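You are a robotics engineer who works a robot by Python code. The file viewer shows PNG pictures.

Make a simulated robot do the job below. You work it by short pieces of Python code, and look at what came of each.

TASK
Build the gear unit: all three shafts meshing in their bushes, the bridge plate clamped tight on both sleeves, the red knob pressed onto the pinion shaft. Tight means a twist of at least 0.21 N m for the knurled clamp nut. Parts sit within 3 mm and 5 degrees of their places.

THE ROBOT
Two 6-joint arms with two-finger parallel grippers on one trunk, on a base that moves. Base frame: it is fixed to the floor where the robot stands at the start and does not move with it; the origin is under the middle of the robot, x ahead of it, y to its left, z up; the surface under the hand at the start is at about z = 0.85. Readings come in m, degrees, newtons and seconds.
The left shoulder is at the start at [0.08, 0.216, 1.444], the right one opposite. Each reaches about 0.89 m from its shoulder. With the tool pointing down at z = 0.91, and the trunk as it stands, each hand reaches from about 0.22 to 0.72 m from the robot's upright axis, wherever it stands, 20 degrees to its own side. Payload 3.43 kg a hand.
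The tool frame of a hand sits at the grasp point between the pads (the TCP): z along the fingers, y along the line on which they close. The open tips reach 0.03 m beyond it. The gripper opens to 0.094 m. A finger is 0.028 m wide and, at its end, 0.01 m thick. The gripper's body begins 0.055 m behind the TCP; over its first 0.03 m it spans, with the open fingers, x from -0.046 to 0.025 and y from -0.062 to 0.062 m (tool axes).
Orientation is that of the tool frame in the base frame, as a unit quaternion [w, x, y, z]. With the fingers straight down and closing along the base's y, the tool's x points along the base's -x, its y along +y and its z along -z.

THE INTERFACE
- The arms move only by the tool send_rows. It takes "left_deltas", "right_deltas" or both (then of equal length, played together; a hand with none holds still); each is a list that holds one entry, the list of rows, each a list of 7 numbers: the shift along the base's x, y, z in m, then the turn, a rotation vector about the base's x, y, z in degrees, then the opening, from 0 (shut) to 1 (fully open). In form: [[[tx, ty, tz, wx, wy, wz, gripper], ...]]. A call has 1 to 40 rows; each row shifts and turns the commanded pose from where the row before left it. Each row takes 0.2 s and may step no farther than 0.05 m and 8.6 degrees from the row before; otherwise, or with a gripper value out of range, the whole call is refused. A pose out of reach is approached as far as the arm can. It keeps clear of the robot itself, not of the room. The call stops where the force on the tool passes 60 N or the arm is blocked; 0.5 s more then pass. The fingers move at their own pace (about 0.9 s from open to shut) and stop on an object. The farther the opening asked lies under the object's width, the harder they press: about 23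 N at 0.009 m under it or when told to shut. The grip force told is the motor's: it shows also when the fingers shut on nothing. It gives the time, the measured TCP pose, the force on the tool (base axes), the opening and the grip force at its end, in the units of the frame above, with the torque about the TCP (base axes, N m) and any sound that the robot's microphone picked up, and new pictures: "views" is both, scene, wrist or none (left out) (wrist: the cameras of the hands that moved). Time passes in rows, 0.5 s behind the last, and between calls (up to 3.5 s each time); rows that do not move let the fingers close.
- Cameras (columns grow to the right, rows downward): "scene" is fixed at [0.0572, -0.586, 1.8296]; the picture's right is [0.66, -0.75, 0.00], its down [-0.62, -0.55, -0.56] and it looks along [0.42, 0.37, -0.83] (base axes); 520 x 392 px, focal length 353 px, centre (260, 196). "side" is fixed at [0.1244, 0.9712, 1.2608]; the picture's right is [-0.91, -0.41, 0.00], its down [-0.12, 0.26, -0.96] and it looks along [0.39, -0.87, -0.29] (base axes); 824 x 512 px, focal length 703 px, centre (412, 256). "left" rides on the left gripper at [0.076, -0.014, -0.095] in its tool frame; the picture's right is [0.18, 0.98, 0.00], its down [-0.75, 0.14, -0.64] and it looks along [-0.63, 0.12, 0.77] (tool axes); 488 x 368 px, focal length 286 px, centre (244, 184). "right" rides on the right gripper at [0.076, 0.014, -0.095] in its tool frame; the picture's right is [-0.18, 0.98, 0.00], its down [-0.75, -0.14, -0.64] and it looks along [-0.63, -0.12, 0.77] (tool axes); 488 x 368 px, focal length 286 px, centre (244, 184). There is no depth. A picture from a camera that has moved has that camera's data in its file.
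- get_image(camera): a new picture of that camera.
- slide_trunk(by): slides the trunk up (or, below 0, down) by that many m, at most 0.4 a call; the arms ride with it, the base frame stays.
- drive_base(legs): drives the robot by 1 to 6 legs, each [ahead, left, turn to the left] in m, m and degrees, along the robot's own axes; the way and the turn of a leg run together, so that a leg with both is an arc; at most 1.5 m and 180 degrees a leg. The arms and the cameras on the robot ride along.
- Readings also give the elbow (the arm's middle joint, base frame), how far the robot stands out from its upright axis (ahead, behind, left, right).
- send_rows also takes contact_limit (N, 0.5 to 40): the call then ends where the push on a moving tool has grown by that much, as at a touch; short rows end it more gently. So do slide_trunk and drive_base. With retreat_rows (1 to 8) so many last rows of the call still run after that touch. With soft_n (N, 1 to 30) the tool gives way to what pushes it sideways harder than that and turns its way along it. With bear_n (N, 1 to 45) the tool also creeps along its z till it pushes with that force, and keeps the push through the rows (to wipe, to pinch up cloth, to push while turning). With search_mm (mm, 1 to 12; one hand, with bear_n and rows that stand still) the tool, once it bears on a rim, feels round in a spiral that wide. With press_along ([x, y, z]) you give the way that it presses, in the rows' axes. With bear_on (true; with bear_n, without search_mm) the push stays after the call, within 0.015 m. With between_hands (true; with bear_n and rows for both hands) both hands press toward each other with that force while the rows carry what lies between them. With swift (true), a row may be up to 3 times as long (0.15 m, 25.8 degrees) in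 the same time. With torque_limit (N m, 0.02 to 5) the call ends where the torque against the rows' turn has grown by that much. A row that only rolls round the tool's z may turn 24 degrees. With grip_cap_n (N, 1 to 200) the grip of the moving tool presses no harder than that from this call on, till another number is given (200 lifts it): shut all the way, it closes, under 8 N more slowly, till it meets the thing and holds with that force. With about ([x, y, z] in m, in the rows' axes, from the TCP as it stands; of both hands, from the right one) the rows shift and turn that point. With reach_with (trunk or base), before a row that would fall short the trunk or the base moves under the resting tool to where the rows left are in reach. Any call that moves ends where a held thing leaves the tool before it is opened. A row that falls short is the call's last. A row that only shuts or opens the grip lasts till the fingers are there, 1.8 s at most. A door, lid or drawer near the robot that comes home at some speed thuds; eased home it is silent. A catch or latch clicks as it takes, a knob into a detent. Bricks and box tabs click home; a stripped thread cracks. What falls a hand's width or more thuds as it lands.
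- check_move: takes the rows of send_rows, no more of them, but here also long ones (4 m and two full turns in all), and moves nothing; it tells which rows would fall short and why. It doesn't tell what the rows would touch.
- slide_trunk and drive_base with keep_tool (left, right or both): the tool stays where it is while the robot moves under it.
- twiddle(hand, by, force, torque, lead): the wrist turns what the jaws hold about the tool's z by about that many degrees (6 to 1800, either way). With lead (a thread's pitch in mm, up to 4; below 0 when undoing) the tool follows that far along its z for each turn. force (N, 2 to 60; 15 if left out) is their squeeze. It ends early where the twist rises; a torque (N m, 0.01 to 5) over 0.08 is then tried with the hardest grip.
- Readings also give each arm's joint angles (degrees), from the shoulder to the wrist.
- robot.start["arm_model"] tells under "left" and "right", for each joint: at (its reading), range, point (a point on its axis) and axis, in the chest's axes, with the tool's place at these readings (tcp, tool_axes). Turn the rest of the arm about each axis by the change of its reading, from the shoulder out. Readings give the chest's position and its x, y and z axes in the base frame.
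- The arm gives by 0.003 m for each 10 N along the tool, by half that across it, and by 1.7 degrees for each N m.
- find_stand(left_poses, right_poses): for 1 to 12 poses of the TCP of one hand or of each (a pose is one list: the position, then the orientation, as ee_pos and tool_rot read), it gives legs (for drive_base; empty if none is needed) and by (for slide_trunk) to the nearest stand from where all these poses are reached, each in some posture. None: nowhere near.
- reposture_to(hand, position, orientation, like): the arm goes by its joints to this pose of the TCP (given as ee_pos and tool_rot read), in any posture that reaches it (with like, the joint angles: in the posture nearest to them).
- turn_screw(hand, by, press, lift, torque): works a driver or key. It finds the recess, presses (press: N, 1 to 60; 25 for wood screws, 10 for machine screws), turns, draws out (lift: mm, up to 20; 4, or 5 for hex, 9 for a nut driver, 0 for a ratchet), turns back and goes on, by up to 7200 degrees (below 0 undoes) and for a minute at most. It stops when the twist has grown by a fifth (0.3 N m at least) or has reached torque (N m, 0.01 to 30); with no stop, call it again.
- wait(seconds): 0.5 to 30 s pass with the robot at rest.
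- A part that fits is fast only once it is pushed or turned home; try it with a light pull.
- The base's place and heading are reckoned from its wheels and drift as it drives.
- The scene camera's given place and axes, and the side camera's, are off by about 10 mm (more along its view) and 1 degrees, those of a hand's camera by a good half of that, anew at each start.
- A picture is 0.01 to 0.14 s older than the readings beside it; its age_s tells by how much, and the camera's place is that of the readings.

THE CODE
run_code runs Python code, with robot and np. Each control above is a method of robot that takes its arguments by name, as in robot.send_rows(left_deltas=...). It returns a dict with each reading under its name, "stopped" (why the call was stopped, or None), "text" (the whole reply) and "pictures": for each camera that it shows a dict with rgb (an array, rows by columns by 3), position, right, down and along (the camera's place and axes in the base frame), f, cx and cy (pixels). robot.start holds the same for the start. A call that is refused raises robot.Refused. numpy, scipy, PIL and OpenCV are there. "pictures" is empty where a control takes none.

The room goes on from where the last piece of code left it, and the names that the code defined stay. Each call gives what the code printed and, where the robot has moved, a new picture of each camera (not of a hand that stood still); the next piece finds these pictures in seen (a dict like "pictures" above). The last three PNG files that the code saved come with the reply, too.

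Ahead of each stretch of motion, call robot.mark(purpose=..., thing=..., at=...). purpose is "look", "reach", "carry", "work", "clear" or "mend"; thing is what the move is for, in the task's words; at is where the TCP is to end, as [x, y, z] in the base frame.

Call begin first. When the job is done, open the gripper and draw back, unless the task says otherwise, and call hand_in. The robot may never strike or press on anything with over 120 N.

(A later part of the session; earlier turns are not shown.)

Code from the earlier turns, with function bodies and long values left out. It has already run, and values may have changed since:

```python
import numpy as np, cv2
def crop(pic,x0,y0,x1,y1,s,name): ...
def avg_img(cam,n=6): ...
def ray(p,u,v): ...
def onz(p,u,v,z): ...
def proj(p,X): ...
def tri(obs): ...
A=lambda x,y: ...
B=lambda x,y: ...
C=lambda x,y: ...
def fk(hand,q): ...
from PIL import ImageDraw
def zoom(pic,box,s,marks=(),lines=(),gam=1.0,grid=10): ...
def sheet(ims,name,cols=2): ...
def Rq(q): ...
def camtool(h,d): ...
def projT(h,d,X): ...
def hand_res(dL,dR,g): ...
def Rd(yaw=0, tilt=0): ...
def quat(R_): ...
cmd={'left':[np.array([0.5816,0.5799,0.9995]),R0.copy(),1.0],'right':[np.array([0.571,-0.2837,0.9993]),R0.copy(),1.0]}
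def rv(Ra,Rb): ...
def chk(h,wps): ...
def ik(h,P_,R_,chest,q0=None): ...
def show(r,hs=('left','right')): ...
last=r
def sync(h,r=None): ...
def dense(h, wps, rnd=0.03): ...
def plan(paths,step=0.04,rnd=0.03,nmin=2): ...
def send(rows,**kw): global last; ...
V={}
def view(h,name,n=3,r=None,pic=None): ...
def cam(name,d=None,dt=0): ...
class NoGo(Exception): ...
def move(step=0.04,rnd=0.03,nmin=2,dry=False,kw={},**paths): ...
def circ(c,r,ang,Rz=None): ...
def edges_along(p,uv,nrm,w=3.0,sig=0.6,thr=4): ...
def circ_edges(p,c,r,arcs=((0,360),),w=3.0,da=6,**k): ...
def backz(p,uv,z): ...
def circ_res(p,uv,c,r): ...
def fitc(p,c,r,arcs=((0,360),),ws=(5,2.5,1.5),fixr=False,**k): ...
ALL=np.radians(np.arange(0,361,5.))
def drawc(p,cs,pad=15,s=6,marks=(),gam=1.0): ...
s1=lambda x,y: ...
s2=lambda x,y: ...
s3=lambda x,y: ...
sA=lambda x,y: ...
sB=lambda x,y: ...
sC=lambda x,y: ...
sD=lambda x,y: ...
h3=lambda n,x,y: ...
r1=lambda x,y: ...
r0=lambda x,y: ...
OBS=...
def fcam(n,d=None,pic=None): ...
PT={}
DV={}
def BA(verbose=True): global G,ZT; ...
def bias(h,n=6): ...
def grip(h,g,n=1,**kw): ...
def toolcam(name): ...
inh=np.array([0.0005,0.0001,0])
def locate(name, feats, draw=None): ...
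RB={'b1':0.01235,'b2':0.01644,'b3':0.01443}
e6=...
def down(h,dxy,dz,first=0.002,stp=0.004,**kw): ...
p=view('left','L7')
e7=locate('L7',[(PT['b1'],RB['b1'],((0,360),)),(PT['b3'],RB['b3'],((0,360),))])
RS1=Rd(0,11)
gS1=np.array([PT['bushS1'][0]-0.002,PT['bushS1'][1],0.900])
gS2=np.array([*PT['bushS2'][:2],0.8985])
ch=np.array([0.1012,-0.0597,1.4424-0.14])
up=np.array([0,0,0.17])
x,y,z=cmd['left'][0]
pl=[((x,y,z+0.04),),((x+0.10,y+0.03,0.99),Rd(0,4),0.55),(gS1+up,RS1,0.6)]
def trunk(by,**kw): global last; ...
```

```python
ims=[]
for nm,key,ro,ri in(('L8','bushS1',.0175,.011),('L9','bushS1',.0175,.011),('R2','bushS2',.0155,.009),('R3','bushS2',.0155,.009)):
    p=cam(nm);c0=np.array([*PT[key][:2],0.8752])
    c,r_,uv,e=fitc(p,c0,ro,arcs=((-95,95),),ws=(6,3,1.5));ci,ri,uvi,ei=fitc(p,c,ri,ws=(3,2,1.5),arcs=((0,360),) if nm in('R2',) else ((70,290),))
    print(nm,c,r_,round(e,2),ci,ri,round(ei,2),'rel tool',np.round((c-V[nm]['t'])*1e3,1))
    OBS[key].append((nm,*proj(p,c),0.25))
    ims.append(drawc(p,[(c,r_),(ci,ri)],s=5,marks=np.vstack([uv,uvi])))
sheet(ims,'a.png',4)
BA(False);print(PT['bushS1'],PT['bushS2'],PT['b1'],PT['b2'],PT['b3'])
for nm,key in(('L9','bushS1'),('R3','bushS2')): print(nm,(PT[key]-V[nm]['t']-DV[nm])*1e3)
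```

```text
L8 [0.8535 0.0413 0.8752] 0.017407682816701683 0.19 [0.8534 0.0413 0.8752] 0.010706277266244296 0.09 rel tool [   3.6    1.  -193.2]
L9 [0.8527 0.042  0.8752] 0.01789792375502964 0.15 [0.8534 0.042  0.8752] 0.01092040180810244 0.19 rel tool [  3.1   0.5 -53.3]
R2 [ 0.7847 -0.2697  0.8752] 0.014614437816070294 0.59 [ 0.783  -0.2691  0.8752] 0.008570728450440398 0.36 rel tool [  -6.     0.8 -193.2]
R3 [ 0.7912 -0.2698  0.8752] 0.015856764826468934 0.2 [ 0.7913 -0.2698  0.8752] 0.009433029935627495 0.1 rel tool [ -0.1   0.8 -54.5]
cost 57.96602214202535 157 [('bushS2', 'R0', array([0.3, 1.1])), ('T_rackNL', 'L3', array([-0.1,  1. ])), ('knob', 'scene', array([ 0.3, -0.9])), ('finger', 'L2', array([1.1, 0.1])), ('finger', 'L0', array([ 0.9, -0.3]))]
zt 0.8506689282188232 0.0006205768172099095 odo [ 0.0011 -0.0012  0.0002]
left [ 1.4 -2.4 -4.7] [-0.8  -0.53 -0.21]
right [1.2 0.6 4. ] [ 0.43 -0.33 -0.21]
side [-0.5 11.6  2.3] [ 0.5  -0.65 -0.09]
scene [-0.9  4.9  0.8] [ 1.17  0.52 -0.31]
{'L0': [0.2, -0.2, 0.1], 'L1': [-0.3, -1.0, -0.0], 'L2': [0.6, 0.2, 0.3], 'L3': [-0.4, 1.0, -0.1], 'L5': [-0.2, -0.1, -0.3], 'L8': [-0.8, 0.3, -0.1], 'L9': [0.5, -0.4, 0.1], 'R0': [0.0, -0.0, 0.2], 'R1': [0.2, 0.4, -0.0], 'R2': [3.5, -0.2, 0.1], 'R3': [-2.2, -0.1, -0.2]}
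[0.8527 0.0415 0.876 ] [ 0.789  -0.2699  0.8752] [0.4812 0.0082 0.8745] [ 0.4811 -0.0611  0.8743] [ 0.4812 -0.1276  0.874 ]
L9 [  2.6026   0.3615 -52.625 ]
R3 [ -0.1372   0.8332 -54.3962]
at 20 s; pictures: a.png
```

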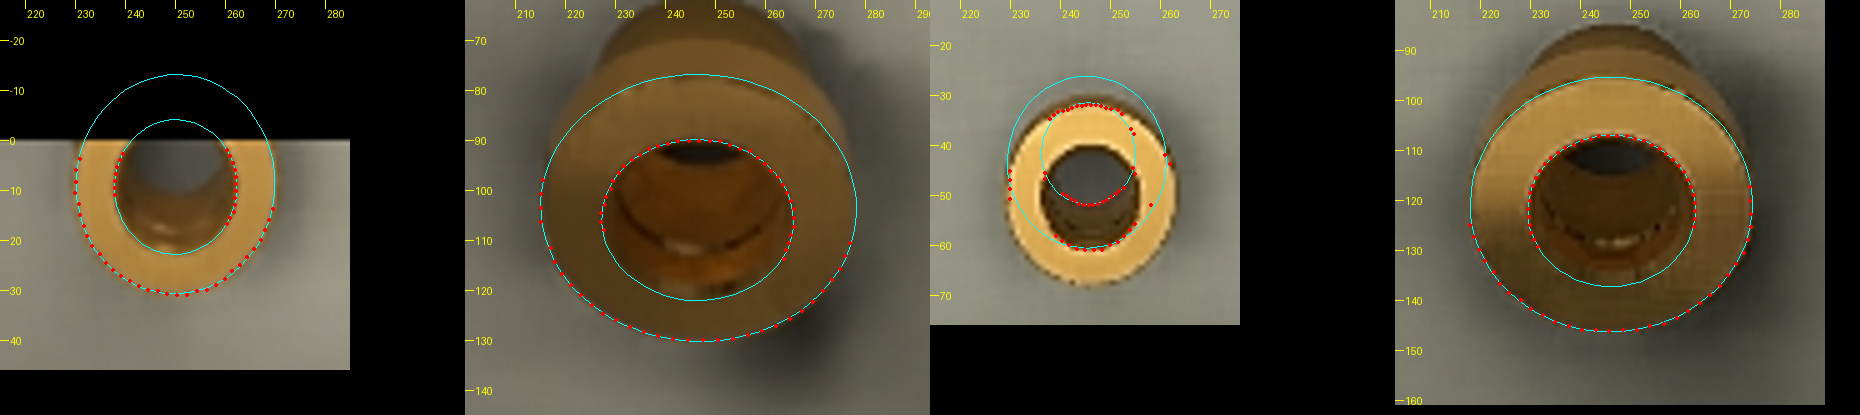

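```python
p=cam('R2');c,r_,uv,e=fitc(p,onz(p,246,50.3,0.8752),0.0093,ws=(2,1.5));print(c,r_,e)
OBS['bushS2']=[o for o in OBS['bushS2'] if o[0]!='R2']+[('R2',*proj(p,c),0.2)]
BA(False);print(PT['bushS1'],PT['bushS2'],PT['b1'],PT['b2'],PT['b3'])
for nm,key,h in(('L9','bushS1','left'),('R3','bushS2','right')):
    print(nm,(PT[key]-V[nm]['t']-DV[nm])*1e3); cmd[h][0]=V[nm]['t']+DV[nm]
gS1=np.array([PT['bushS1'][0]-0.002,PT['bushS1'][1],0.900]);gS2=np.array([*PT['bushS2'][:2],0.8985])
move(left=[(gS1,)],right=[(gS2,)],step=0.015)
ims=[]
for h,nm,key,ro in(('left','L10','bushS1',.0177),('right','R4','bushS2',.0157)):
    p=view(h,nm);c,r_,uv,e=fitc(p,[*PT[key][:2],0.8752],ro,arcs=((-95,95),),ws=(5,3,1.5))
    print(nm,c,r_,e,'rel',(c-V[nm]['t'])*1e3);ims.append(drawc(p,[(c,r_)],pad=40,s=5,marks=uv))
sheet(ims,'a.png')
```

```text
[ 0.7912 -0.27    0.8752] 0.009321272973937988 0.11476439684209586
cost 50.286806006363136 157 [('bushS2', 'R0', array([0.3, 1.3])), ('T_rackNL', 'L3', array([-0.1,  1. ])), ('knob', 'scene', array([ 0.3, -0.9])), ('finger', 'L2', array([1.2, 0.1])), ('finger', 'L0', array([ 0.9, -0.3]))]
zt 0.8502276394900414 0.0006077030436980752 odo [ 0.0015 -0.0012  0.0001]
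left [ 0.9 -2.4 -4.7] [-0.79 -0.4  -0.23]
right [0.7 0.6 3.9] [ 0.42 -0.15 -0.19]
side [-0.7 11.6  3.9] [ 0.54 -0.53 -0.03]
scene [0.4 4.7 2.6] [ 1.14  0.61 -0.31]
{'L0': [-0.1, -0.1, 0.1], 'L1': [-0.1, -0.7, -0.0], 'L2': [0.8, 0.2, 0.3], 'L3': [-0.3, 1.0, -0.1], 'L5': [0.1, -0.2, -0.3], 'L8': [-0.5, 0.3, -0.0], 'L9': [0.3, -0.4, 0.0], 'R0': [0.3, -0.1, 0.2], 'R1': [0.8, 0.0, 0.1], 'R2': [-0.2, 0.0, -0.0], 'R3': [-1.1, -0.1, -0.1]}
[0.8532 0.0416 0.875 ] [ 0.7909 -0.2701  0.8735] [0.4815 0.0082 0.8743] [ 0.4814 -0.0612  0.8741] [ 0.4815 -0.1277  0.8738]
L9 [  3.2696   0.4791 -53.5584]
R3 [  0.7274   0.6565 -56.1631]
t 21.1 stopped: None
  left pos [0.8512, 0.0412, 0.8997] err mm [-0.  -0.4 -0.3] rot err [-0.11  0.33 -0.01] F [-0.5, 1.1, 0.6] T [0.03, 0.04, -0.01] w 0.0562 gf 0.0 q [-10.1, 57.2, 0.0, 32.9, -1.8, -79.5, 10.3]
  right pos [0.7897, -0.2697, 0.8971] err mm [-1.2  0.4 -1.4] rot err [ 0.   -0.23 -0.11] F [0.5, 0.6, -0.3] T [0.02, -0.02, 0.0] w 0.0531 gf 0.0 q [-0.6, 46.9, 0.0, 53.2, 0.0, -99.9, 0.7]
  chest [0.101, -0.0594, 1.304] base [0.0996, -0.0613, 0.2]
  >> left joints allow a turn about the tool's z of: [180.0, -160.0] | right joints allow a turn about the tool's z of: [170.0, -170.0]
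L10 cam-implied minus ee mm [0.6 0.6 0.2] rot [ 0.03 -0.16 -0.08]
L10 [0.8529 0.0416 0.8752] 0.01787368567244698 0.12566083891550167 rel [  1.4046   0.1224 -24.6239]
R4 cam-implied minus ee mm [0.4 0.5 0.6] rot [-0.02 -0.06  0.11]
R4 [ 0.7891 -0.2698  0.8752] 0.015887283875138193 0.16655233255163826 rel [ -0.8042  -0.4133 -22.1921]
at 21 s; pictures: scene, right, left, side, a.png
```

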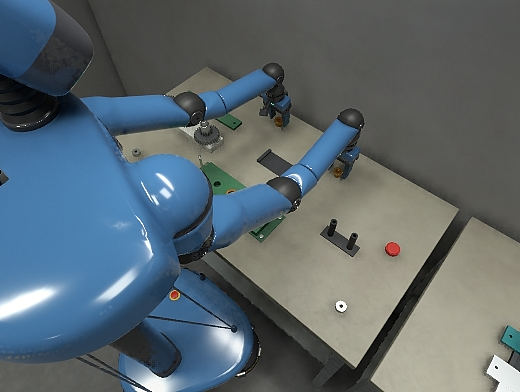

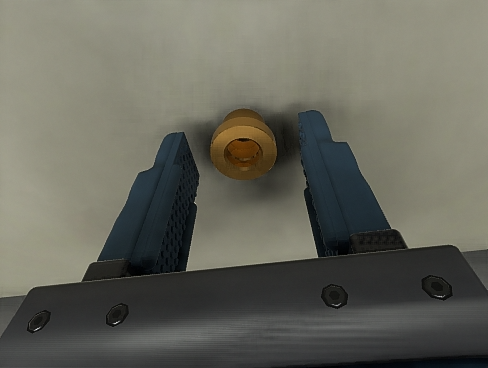

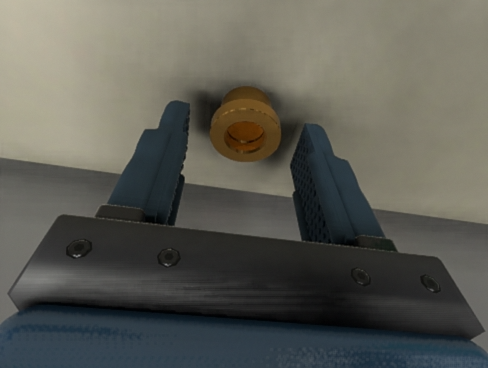

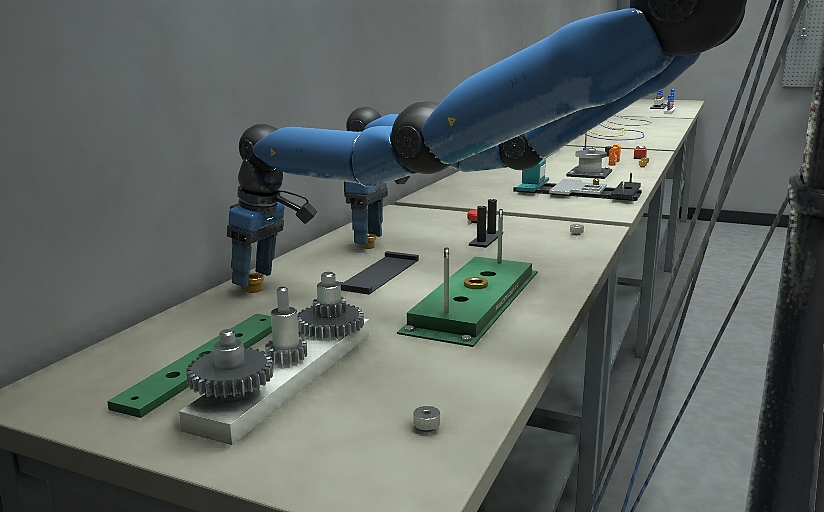

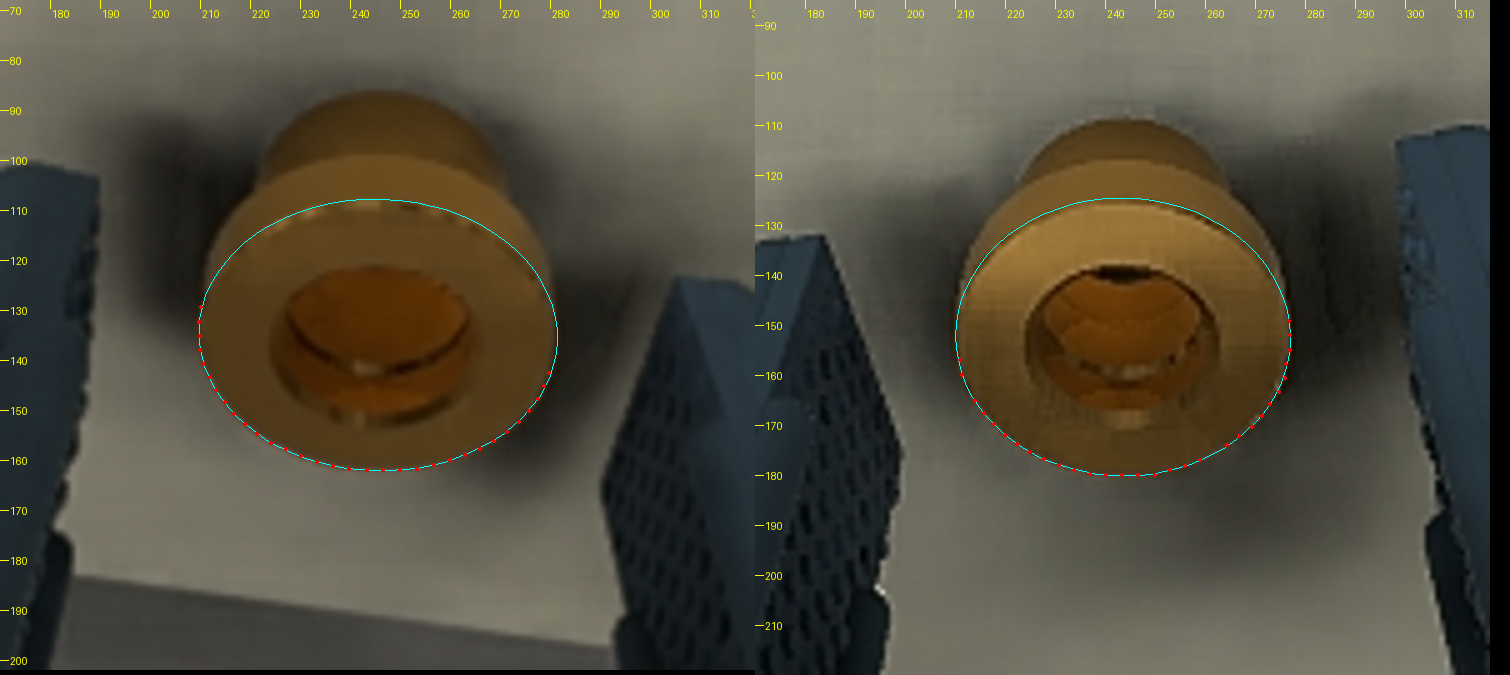

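```python
send({'left':[[0,0,0,0,0,0,0.0]],'right':[[0,0,0,0,0,0,0.0]]})
def inhand(nm,r0_,dz,guess=(0,0),arcs=((-65,65),),fixr=True,Rref=None):
    # top rim of a held round part, dz below the TCP, relative to the TCP in base axes
    p=cam(nm);t=V[nm]['t']
    c,r_,uv,e=fitc(p,t+[guess[0],guess[1],-dz],r0_,arcs=arcs,fixr=fixr,ws=(4,2,1.5))
    print(nm,'in hand mm',np.round((c-t)*1e3,2),'r',round(r_*1e3,2),'e',round(e,2),len(uv));return c-t,drawc(p,[(c,r_)],pad=30,s=5,marks=uv,gam=.8)
robot.mark(purpose='carry',thing='medium bush',at=[float(PT['b3'][0]),float(PT['b3'][1]),0.907])
view('left','L11');view('right','R5')
inhand('L11',.01787,.0246,(.0014,0));inhand('R5',.01589,.0225)
trunk(0.20)
move(left=[((0.56,-0.11,0.985),),((0.505,-0.125,0.955),)],rnd=0.06)
view('left','L12');view('right','R6')
inhL,i1=inhand('L12',.01787,.0246,(.0014,0));inhR,i2=inhand('R6',.01589,.0225)
sheet([i1,i2],'a.png');crop(cam('L12'),0,0,488,368,3,'b.png')
```

```text
t 23.2 stopped: None
  left pos [0.8511, 0.041, 0.8993] err mm [-0.1 -0.6 -0.7] rot err [0.23 0.09 0.02] F [-0.1, 0.7, 1.1] T [0.01, 0.01, 0.01] w 0.0352 gf 23.1 q [-10.2, 56.8, 0.0, 33.6, -2.1, -79.6, 10.4]
  right pos [0.7892, -0.2692, 0.8972] err mm [-1.7  0.9 -1.3] rot err [ 0.   -0.23 -0.11] F [0.1, -0.6, 0.1] T [0.01, 0.01, 0.08] w 0.0311 gf 23.4 q [-0.7, 46.8, 0.0, 53.5, 0.0, -100.1, 0.8]
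  chest [0.1024, -0.06, 1.304] base [0.0996, -0.0613, 0.2]
  >> left joints allow a turn about the tool's z of: [180.0, -160.0] | right joints allow a turn about the tool's z of: [170.0, -170.0]
L11 cam-implied minus ee mm [-1.1  0.5  0. ] rot [-0.09 -0.07 -0.13]
R5 cam-implied minus ee mm [0.4 0.6 0.5] rot [-0.02 -0.05  0.11]
L11 in hand mm [  1.69  -0.02 -24.6 ] r 17.87 e 0.16 20
R5 in hand mm [ -0.09  -0.23 -22.5 ] r 15.89 e 0.23 21
t 26.2 stopped: None
  left pos [0.8518, 0.0421, 1.0996] err mm [ 0.6  0.5 -0.4] rot err [0.23 0.09 0.02] F [0.5, 0.0, -1.6] T [0.02, 0.0, -0.01] w 0.0352 gf 23.0 q [-10.2, 56.8, 0.0, 33.8, -2.1, -79.8, 10.4]
  right pos [0.7899, -0.2685, 1.0984] err mm [-1.   1.6 -0.1] rot err [ 0.   -0.23 -0.11] F [0.3, 0.3, -0.7] T [0.0, 0.01, 0.03] w 0.0311 gf 22.7 q [-0.7, 46.8, 0.0, 53.5, 0.0, -100.2, 0.8]
  chest [0.1021, -0.0598, 1.5024] base [0.0995, -0.0613, 0.2]
[-0.835, 0.005]
t 29.2 stopped: None
  left pos [0.5027, -0.1243, 0.9544] err mm [-2.3  0.7 -0.6] rot err [0.23 0.09 0.02] F [-0.1, -1.1, -0.9] T [-0.01, -0.02, 0.02] w 0.0352 gf 23.1 q [-44.6, 6.8, 0.0, 91.3, -7.8, -90.3, 44.1]
  chest [0.1016, -0.0599, 1.5024] base [0.0996, -0.0613, 0.2]
  >> left joints allow a turn about the tool's z of: [210.0, -120.0]
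L12 cam-implied minus ee mm [ 0.7 -1.3 -0.9] rot [-0.05  0.03 -0.01]
R6 cam-implied minus ee mm [0.  0.6 0.5] rot [0.02 0.03 0.08]
L12 in hand mm [  1.57   0.03 -24.6 ] r 17.87 e 0.11 20
R6 in hand mm [ -0.05  -0.08 -22.5 ] r 15.89 e 0.16 20
at 29 s; pictures: scene, right, left, side, a.png, b.png
```

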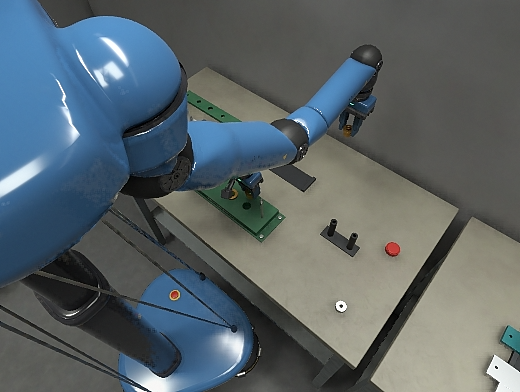

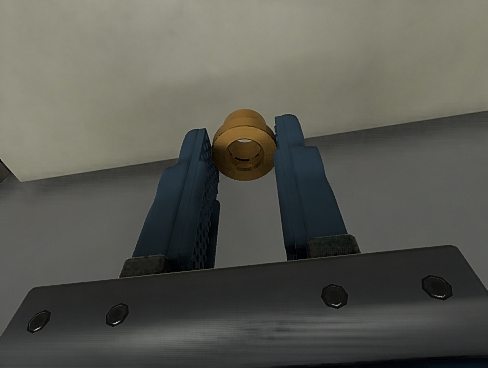

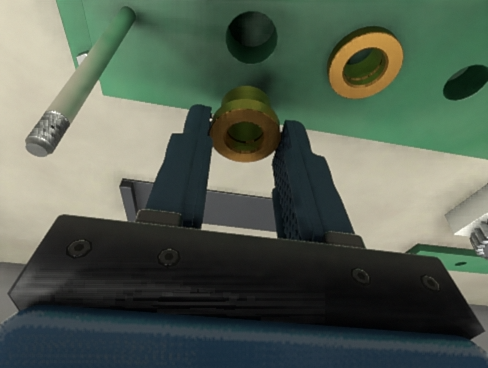

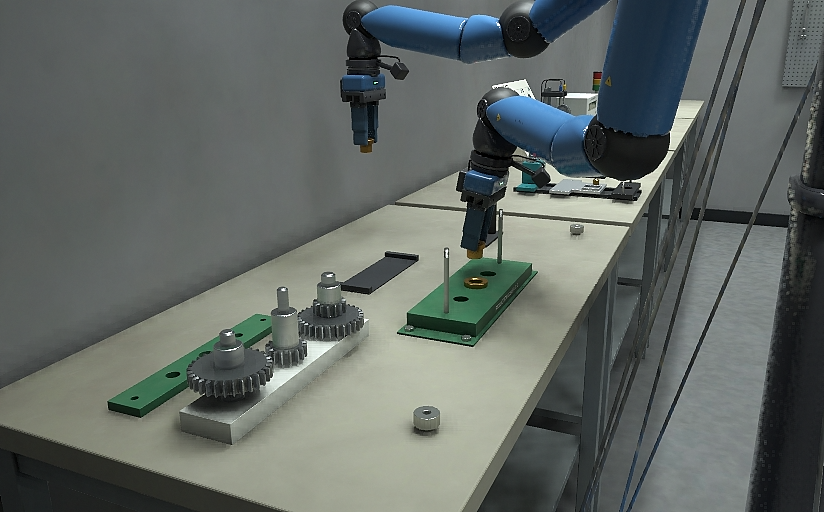

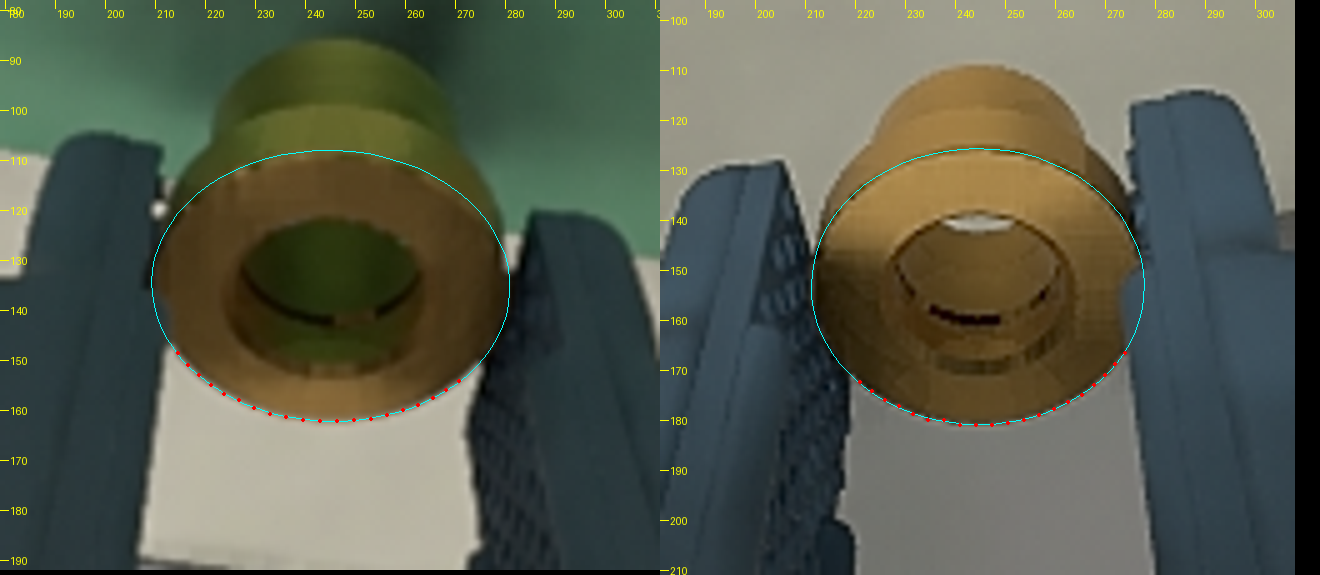

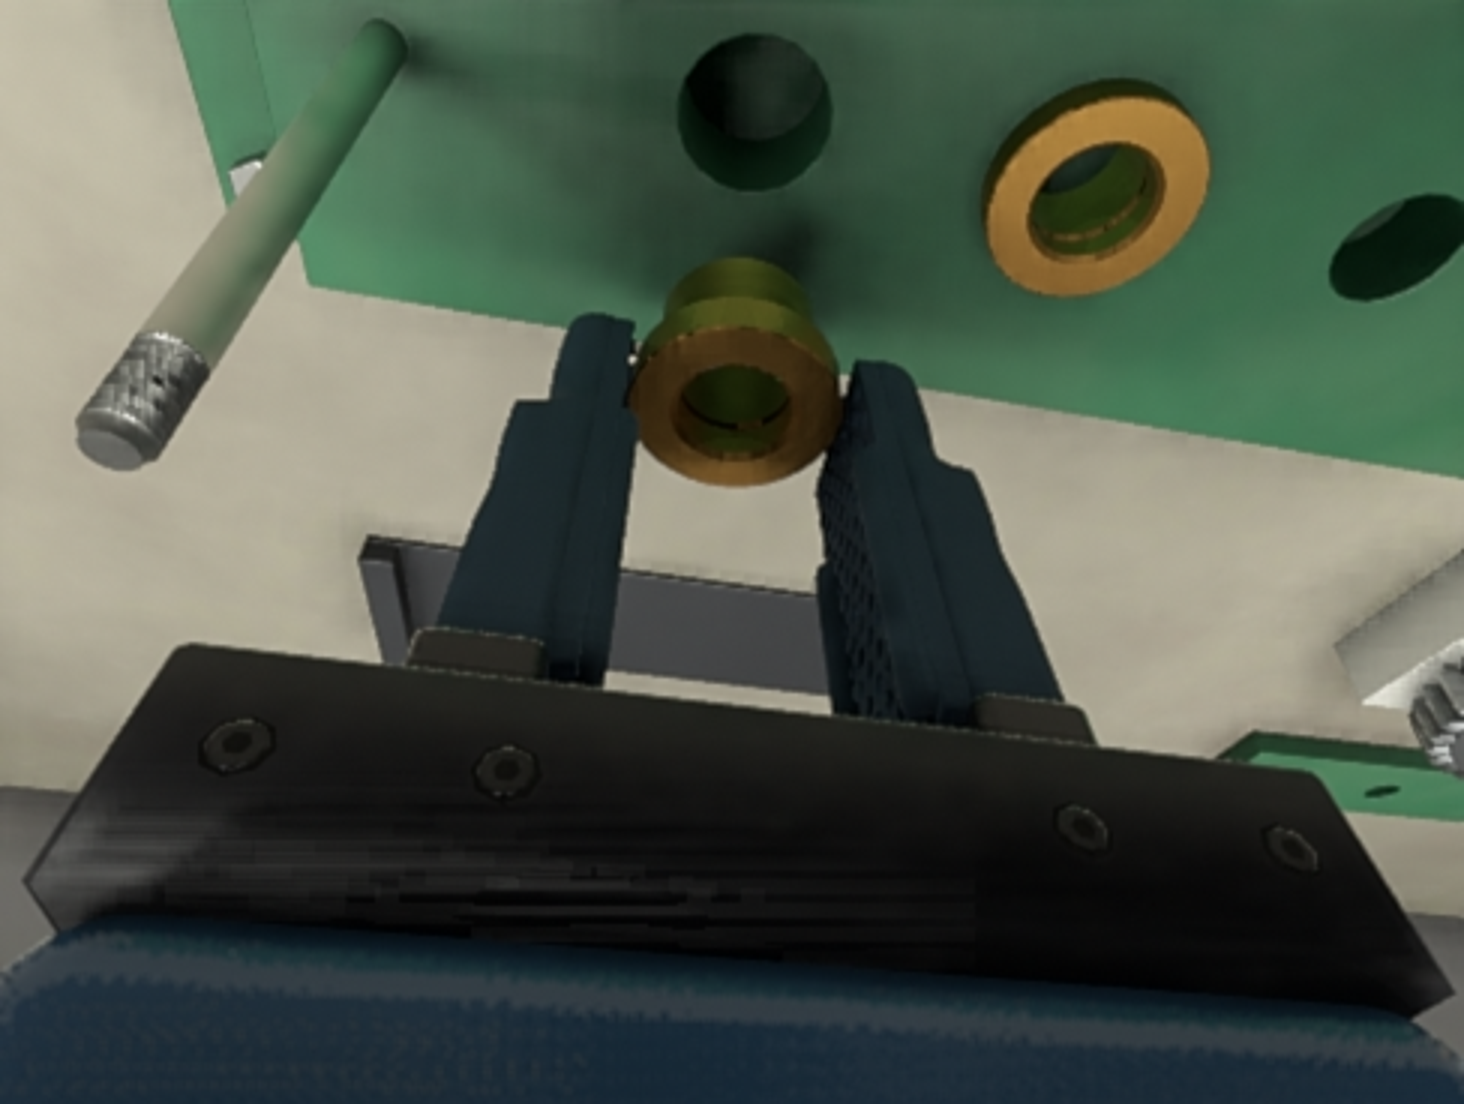

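```python
p=cam('L12')
c,r_,uv,e=fitc(p,PT['b3'],RB['b3']);print('b3',c,r_,e);OBS['b3'].append(('L12',*proj(p,c),0.15))
c,r_,uv,e=fitc(p,PT['b1'],RB['b1']);print('b1',c,r_,e);OBS['b1'].append(('L12',*proj(p,c),0.3))
c,r_,uv,e=fitc(p,PT['b2']+[0,0,0.008],0.0197,arcs=((-80,120),));print('bushL seated',c,r_,e)
OBS['T_trayC'].append(h3('L12',368,536));OBS['trayA'].append(h3('L12',359,559));OBS['h5'].append(h3('L12',1382,791))
OBS['baseFR']=[h3('L12',310,286),s3(1016,463)]
OBS['stud2top']=[h3('L12',110,447),s3(1197,134)]
for nm in('L6','L7'):
    p=cam(nm,dt=DV[nm])
    for k in('b1','b3'):
        c,r_,uv,e=fitc(p,PT[k],RB[k]);OBS[k].append((nm,*proj(p,c),0.15))
BA(False)
for n in('b1','b2','b3','stud1top','stud2top','stud1bot'):print(n,PT[n])
e12=locate('L12',[(PT['b3'],RB['b3'],((0,360),))])
inhL,_=inhand('L12',.01787,.0246,(.0014,0))
cmd['left'][0]=e12.copy()
tgt=np.array([*(PT['b3']-inhL)[:2],0.930])
move(left=[(tgt+[0.002,0,0.008],),(tgt,)],step=0.02,rnd=0.01)
p=view('left','L13')
e13=locate('L13',[(PT['b3'],RB['b3'],((120,240),))],'b.png')
print('bush minus bore',(e13+inhL-PT['b3'])*1e3)
```

```text
b3 [ 0.4814 -0.1268  0.8738] 0.014365968332061196 0.19729987467571136
b1 [0.4811 0.009  0.8743] 0.012164926723810875 0.14573267304729562
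bushL seated [ 0.4811 -0.0606  0.8821] 0.019869565167639245 0.1393016963215752
cost 114.39327387150504 177 [('bushS2', 'R0', array([0.3, 1.2])), ('h5', 'side', array([0.7, 1.3])), ('h5', 'scene', array([-11. ,  -2.8])), ('finger', 'L2', array([1.2, 0.1])), ('finger', 'L0', array([ 0.9, -0.2]))]
zt 0.8502413486482351 0.0005933312409127374 odo [ 0.0015 -0.0013  0.0001]
left [ 1.2 -2.3 -4.5] [-0.78 -0.5  -0.18]
right [0.9 0.5 4.1] [ 0.41 -0.23 -0.21]
side [-0.  11.4  3.5] [ 0.52 -0.51 -0.05]
scene [-0.1  4.   2.1] [ 1.17  0.56 -0.27]
{'L0': [-0.0, -0.0, 0.0], 'L1': [-0.3, -0.7, -0.1], 'L12': [0.2, -0.8, 0.0], 'L2': [0.9, 0.3, 0.3], 'L3': [-0.2, 1.1, -0.1], 'L5': [0.2, -0.2, -0.4], 'L6': [0.0, 0.8, -0.3], 'L7': [-0.2, -0.1, 0.4], 'L8': [-0.7, 0.3, -0.0], 'L9': [0.3, -0.4, 0.0], 'R0': [0.3, -0.2, 0.1], 'R1': [0.8, -0.0, 0.1], 'R2': [-0.3, -0.0, -0.0], 'R3': [-1.0, -0.1, -0.1]}
b1 [0.4817 0.0082 0.8743]
b2 [ 0.4815 -0.0612  0.8741]
b3 [ 0.4816 -0.1276  0.874 ]
stud1top [0.4819 0.0703 0.9749]
stud2top [ 0.4825 -0.1951  0.9744]
stud1bot [0.4814 0.0718 0.8748]
located L12 shift [-0.11 -0.85  0.71] rms 0.17 [60] tool at [ 0.5029 -0.1258  0.9547] minus cmd [-2.08 -0.82 -0.34]
L12 in hand mm [  1.58   0.04 -24.6 ] r 17.87 e 0.12 20
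t 30.3 stopped: None
  left pos [0.4819, -0.127, 0.9296] err mm [ 1.9  0.6 -0.4] rot err [0.23 0.09 0.02] F [-0.8, -0.8, -1.3] T [0.01, -0.01, -0.04] w 0.0352 gf 23.0 q [-47.0, 4.4, 0.0, 89.8, -8.1, -86.9, 47.0]
  chest [0.1016, -0.0598, 1.5024] base [0.0996, -0.0613, 0.2]
  >> left joints allow a turn about the tool's z of: [220.0, -120.0]
L13 cam-implied minus ee mm [-1.5  0.9 -0.4] rot [-0.13  0.02 -0.19]
located L13 shift [-0.01  0.34  0.02] rms 0.09 [20] tool at [ 0.4812 -0.1262  0.9294] minus cmd [ 1.17  1.41 -0.58]
bush minus bore [ 1.1671  1.4127 30.7969]
at 30 s; pictures: scene, left, side, b.png
```

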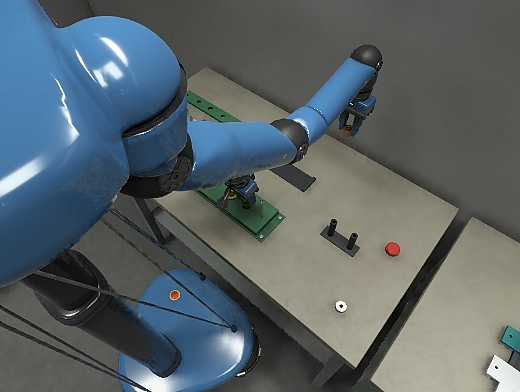

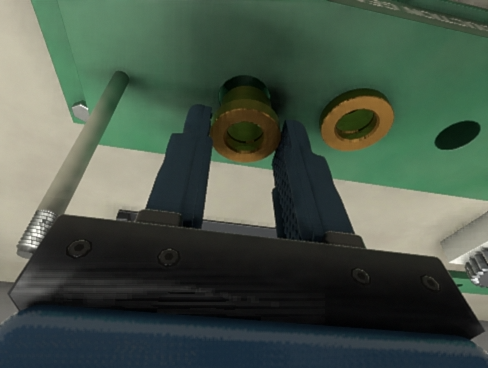

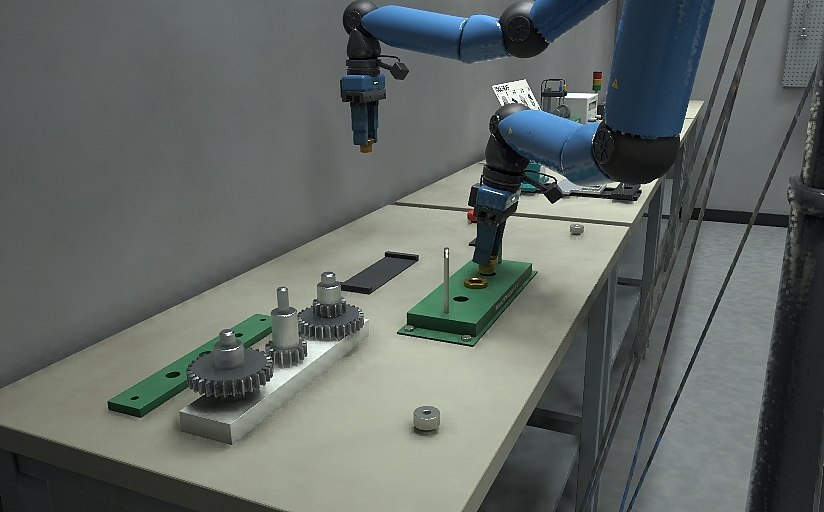

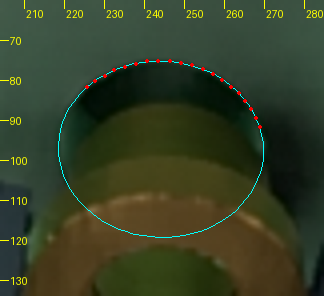

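```python
print(proj(cam('L12'),PT['h4'])*3,PT['h5'],onz(cam('L12'),1382/3,791/3,0.8605))
OBS['h5']=[o for o in OBS['h5'] if o[0]!='L12'];PT.pop('h5')
r=down('left',(-0.0008,-0.001),0.025,contact_limit=8)
p=view('left','L14');crop(p,0,20,440,260,3.4,'a.png')
```

```text
[1383.2249  791.5553] [0.7138 0.2059 0.8762] [0.7405 0.2388 0.8605]
t 32.0 stopped: None
  left pos [0.4798, -0.1272, 0.9069] err mm [0.6 1.4 1.9] rot err [0.11 0.33 0.01] F [-5.2, 1.5, 3.4] T [-0.02, 0.17, -0.01] w 0.0352 gf 22.9 q [-47.1, 4.8, 0.0, 85.5, -7.9, -83.0, 47.6]
  chest [0.1, -0.0592, 1.5032] base [0.0995, -0.0613, 0.2]
  >> left joints allow a turn about the tool's z of: [220.0, -120.0]
L14 cam-implied minus ee mm [-2.   0.3  1.7] rot [-0.03 -0.13 -0.07]
at 32 s; pictures: scene, left, side, a.png
```

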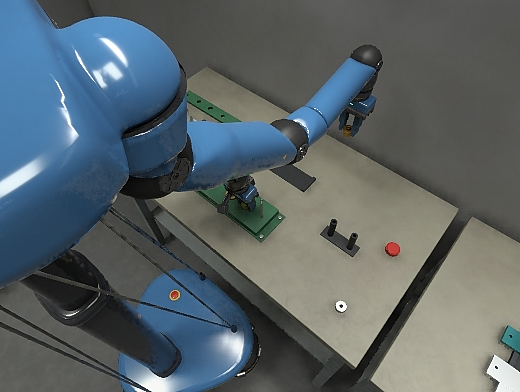

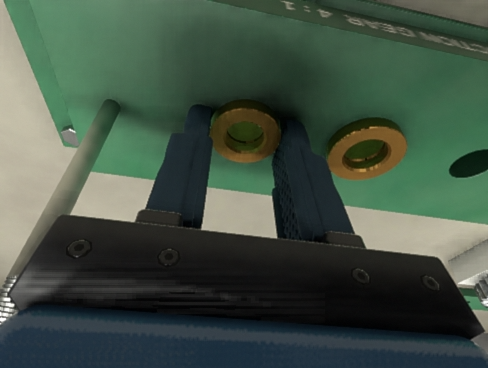

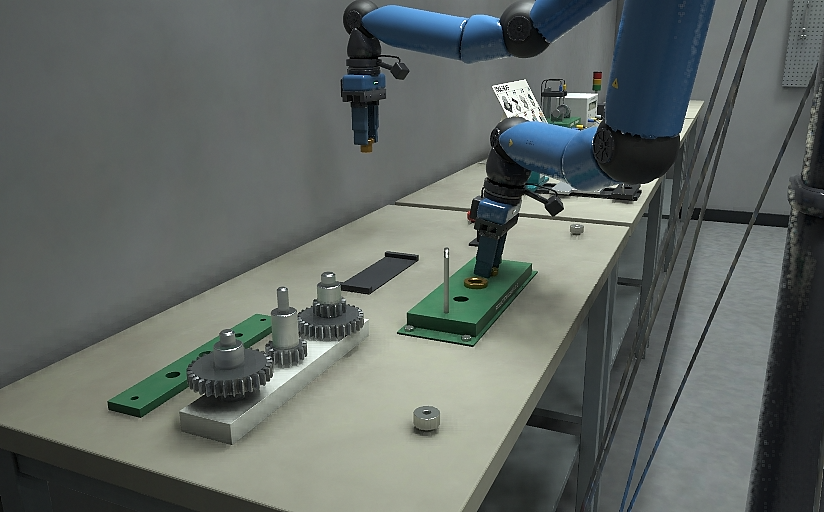

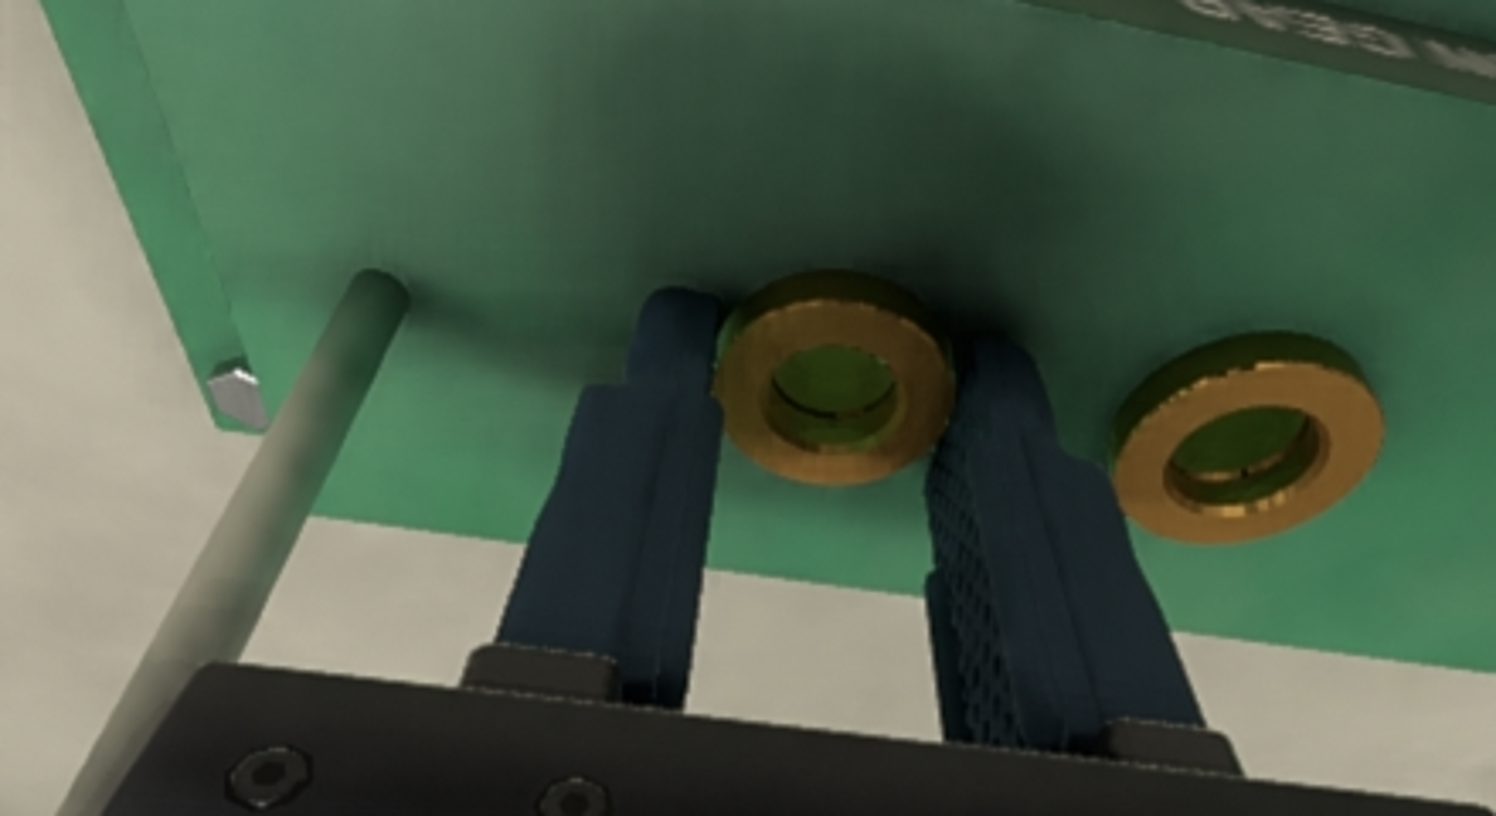

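```python
OBS['h4'].append(h3('L12',1382,791));BA(False)
sdn=fcam('side',pic=avg_img('side',10))
for n in('comp','pinion','wheel','h1','h2','h3','h4','h5'):print(n,PT[n])
def model(p,c,rings): return [proj(p,circ([c[0],c[1],z],r_,ALL)) for z,r_ in rings]
ims=[]
for n,box in(('comp',(292,265,372,345)),('pinion',(250,280,325,375)),('wheel',(180,320,280,410))):
    c=PT[n];im=zoom(sdn,box,10,gam=.8);d=ImageDraw.Draw(im)
    for z in np.arange(0.87,0.976,0.01):
        u,v=proj(sdn,[c[0],c[1],z]);X,Y=(u-box[0])*10,(v-box[1])*10;d.line([(X-6,Y),(X+6,Y)],fill='red');d.text((X+8,Y-5),'%.2f'%z,fill='red')
    print(n,'mm per zoomed px',(c-sdn['position'])@sdn['along']/sdn['f']*100);im.save(n+'.png')
```

```text
cost 52.90959349098374 177 [('bushS2', 'R0', array([0.3, 1.3])), ('T_rackNL', 'L3', array([-0.1,  1. ])), ('knob', 'scene', array([ 0.3, -0.9])), ('finger', 'L2', array([1.2, 0.1])), ('finger', 'L0', array([ 1. , -0.3]))]
zt 0.8502082429603058 0.0005932268862499698 odo [ 0.0015 -0.0012  0.0001]
left [ 1.1 -2.4 -4.6] [-0.78 -0.47 -0.22]
right [0.8 0.6 4. ] [ 0.42 -0.2  -0.2 ]
side [-0.6 11.6  3.9] [ 0.53 -0.52 -0.03]
scene [0.3 5.3 2.6] [ 1.12  0.6  -0.32]
{'L0': [-0.1, -0.0, 0.1], 'L1': [-0.1, -0.8, -0.0], 'L12': [0.2, -0.7, -0.0], 'L2': [0.8, 0.2, 0.3], 'L3': [-0.3, 1.0, -0.1], 'L5': [0.1, -0.1, -0.4], 'L6': [-0.0, 0.9, -0.3], 'L7': [-0.2, -0.1, 0.4], 'L8': [-0.5, 0.3, -0.0], 'L9': [0.4, -0.4, 0.1], 'R0': [0.3, -0.2, 0.1], 'R1': [0.8, 0.0, 0.1], 'R2': [-0.3, 0.0, -0.0], 'R3': [-1.0, -0.1, -0.1]}
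comp [0.6109 0.1893 0.9563]
pinion [0.6107 0.2984 0.9709]
wheel [0.6106 0.4089 0.9571]
h1 [0.7355 0.4362 0.8617]
h2 [0.7366 0.3702 0.861 ]
h3 [0.7388 0.3052 0.8628]
h4 [0.7383 0.2358 0.8616]
h5 [0.74   0.1729 0.8617]
comp mm per zoomed px 0.13842893408957113
pinion mm per zoomed px 0.12430811085429325
wheel mm per zoomed px 0.11120115266801461
at 32 s; pictures: comp.png, pinion.png, wheel.png
```

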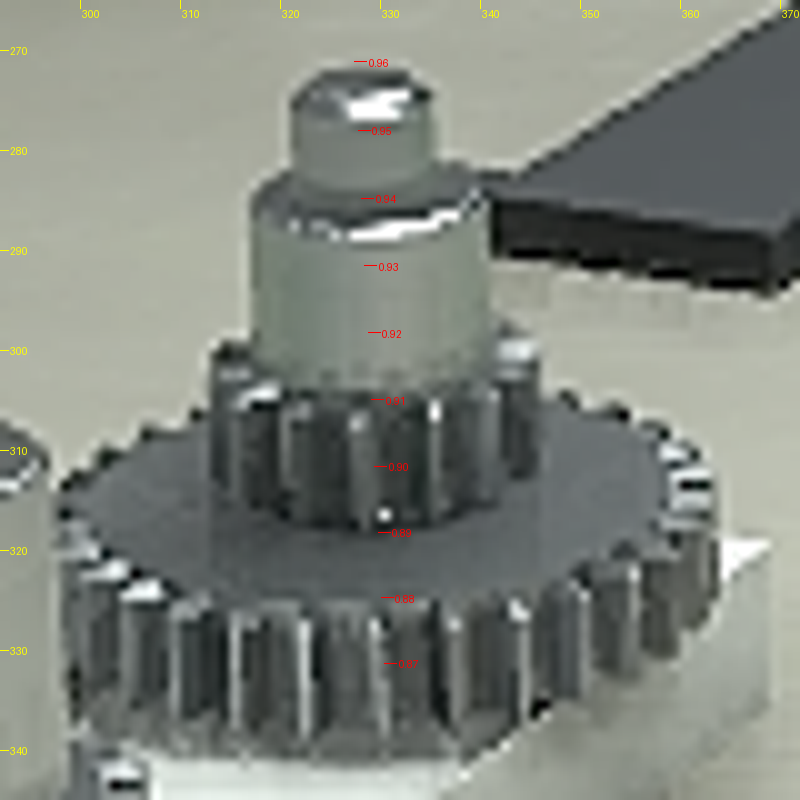

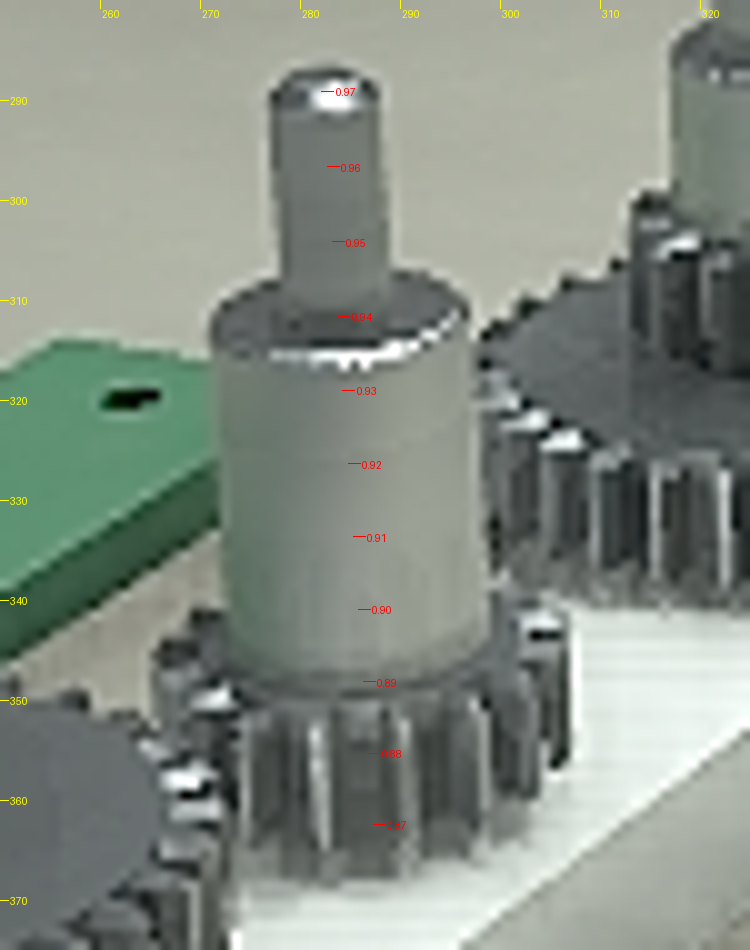

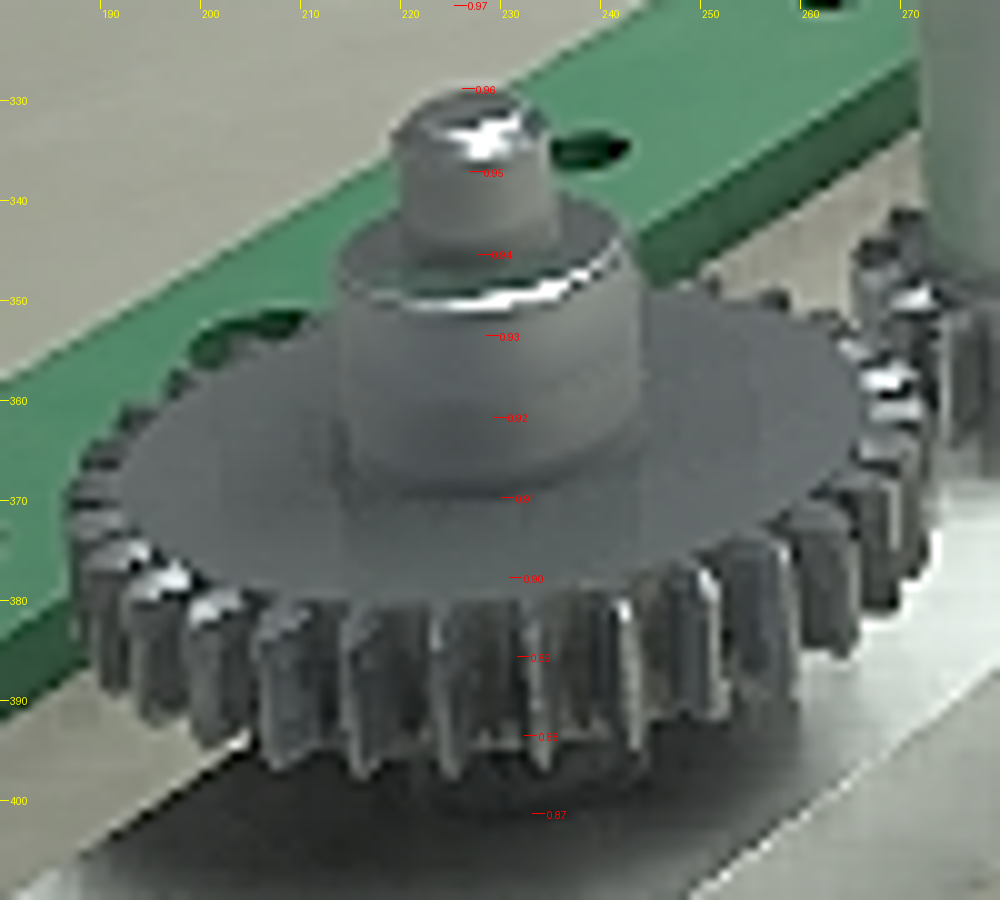

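```python
sync('left');x,y,z=cmd['left'][0]
robot.mark(purpose='clear',thing='medium bush',at=[float(x),float(y),float(z+0.045)])
grip('left',0.47)
robot.mark(purpose='carry',thing='small bush',at=[float(PT['b1'][0]),float(PT['b1'][1]),0.905])
cp=PT['comp']
move(left=[((x,y,z+0.045),),((0.56,-0.02,1.0),Rd(0,3),0.55),((0.585,0.175,1.005),Rd(),0.62)],
     right=[((0.70,-0.22,1.07),),((0.56,-0.02,0.98),),((0.505,0.006,0.953),)],rnd=0.05)
view('left','L15');view('right','R7')
crop(cam('L15'),0,0,488,280,3,'a.png');crop(cam('R7'),0,0,488,280,3,'b.png')
```

```text
t 33.6 stopped: None
  left pos [0.4805, -0.1271, 0.9076] err mm [0.7 0.1 0.7] rot err [0.11 0.45 0.01] F [0.5, 1.5, 0.5] T [0.03, -0.04, -0.02] w 0.0442 gf 0.1 q [-47.1, 4.8, 0.0, 85.5, -7.9, -83.1, 47.6]
  chest [0.1013, -0.06, 1.5033] base [0.0996, -0.0613, 0.2]
  >> left joints allow a turn about the tool's z of: [220.0, -120.0]
t 36.8 stopped: None
  left pos [0.5878, 0.1749, 1.0041] err mm [ 2.8 -0.1 -0.9] rot err [-0.11  0.11 -0.11] F [-0.4, 0.5, -0.5] T [0.02, 0.05, 0.02] w 0.0577 gf 0.1 q [2.8, 9.0, 0.0, 98.4, 0.2, -107.4, -2.8]
  right pos [0.5053, 0.0073, 0.9541] err mm [0.3 1.3 1.1] rot err [ 0.   -0.11 -0.23] F [-0.4, -1.0, 0.3] T [-0.01, 0.02, 0.04] w 0.0311 gf 23.3 q [-41.1, 11.9, 0.0, 85.3, -0.1, -97.1, 41.2]
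  chest [0.1014, -0.0597, 1.5033] base [0.0996, -0.0613, 0.2]
  >> left joints allow a turn about the tool's z of: [170.0, -170.0] | right joints allow a turn about the tool's z of: [130.0, -210.0]
L15 cam-implied minus ee mm [-1.4 -0.3  2. ] rot [0.01 0.05 0.04]
R7 cam-implied minus ee mm [1.5 0.3 0.5] rot [-0.08 -0.08  0.2 ]
at 37 s; pictures: scene, right, left, side, a.png, b.png
```

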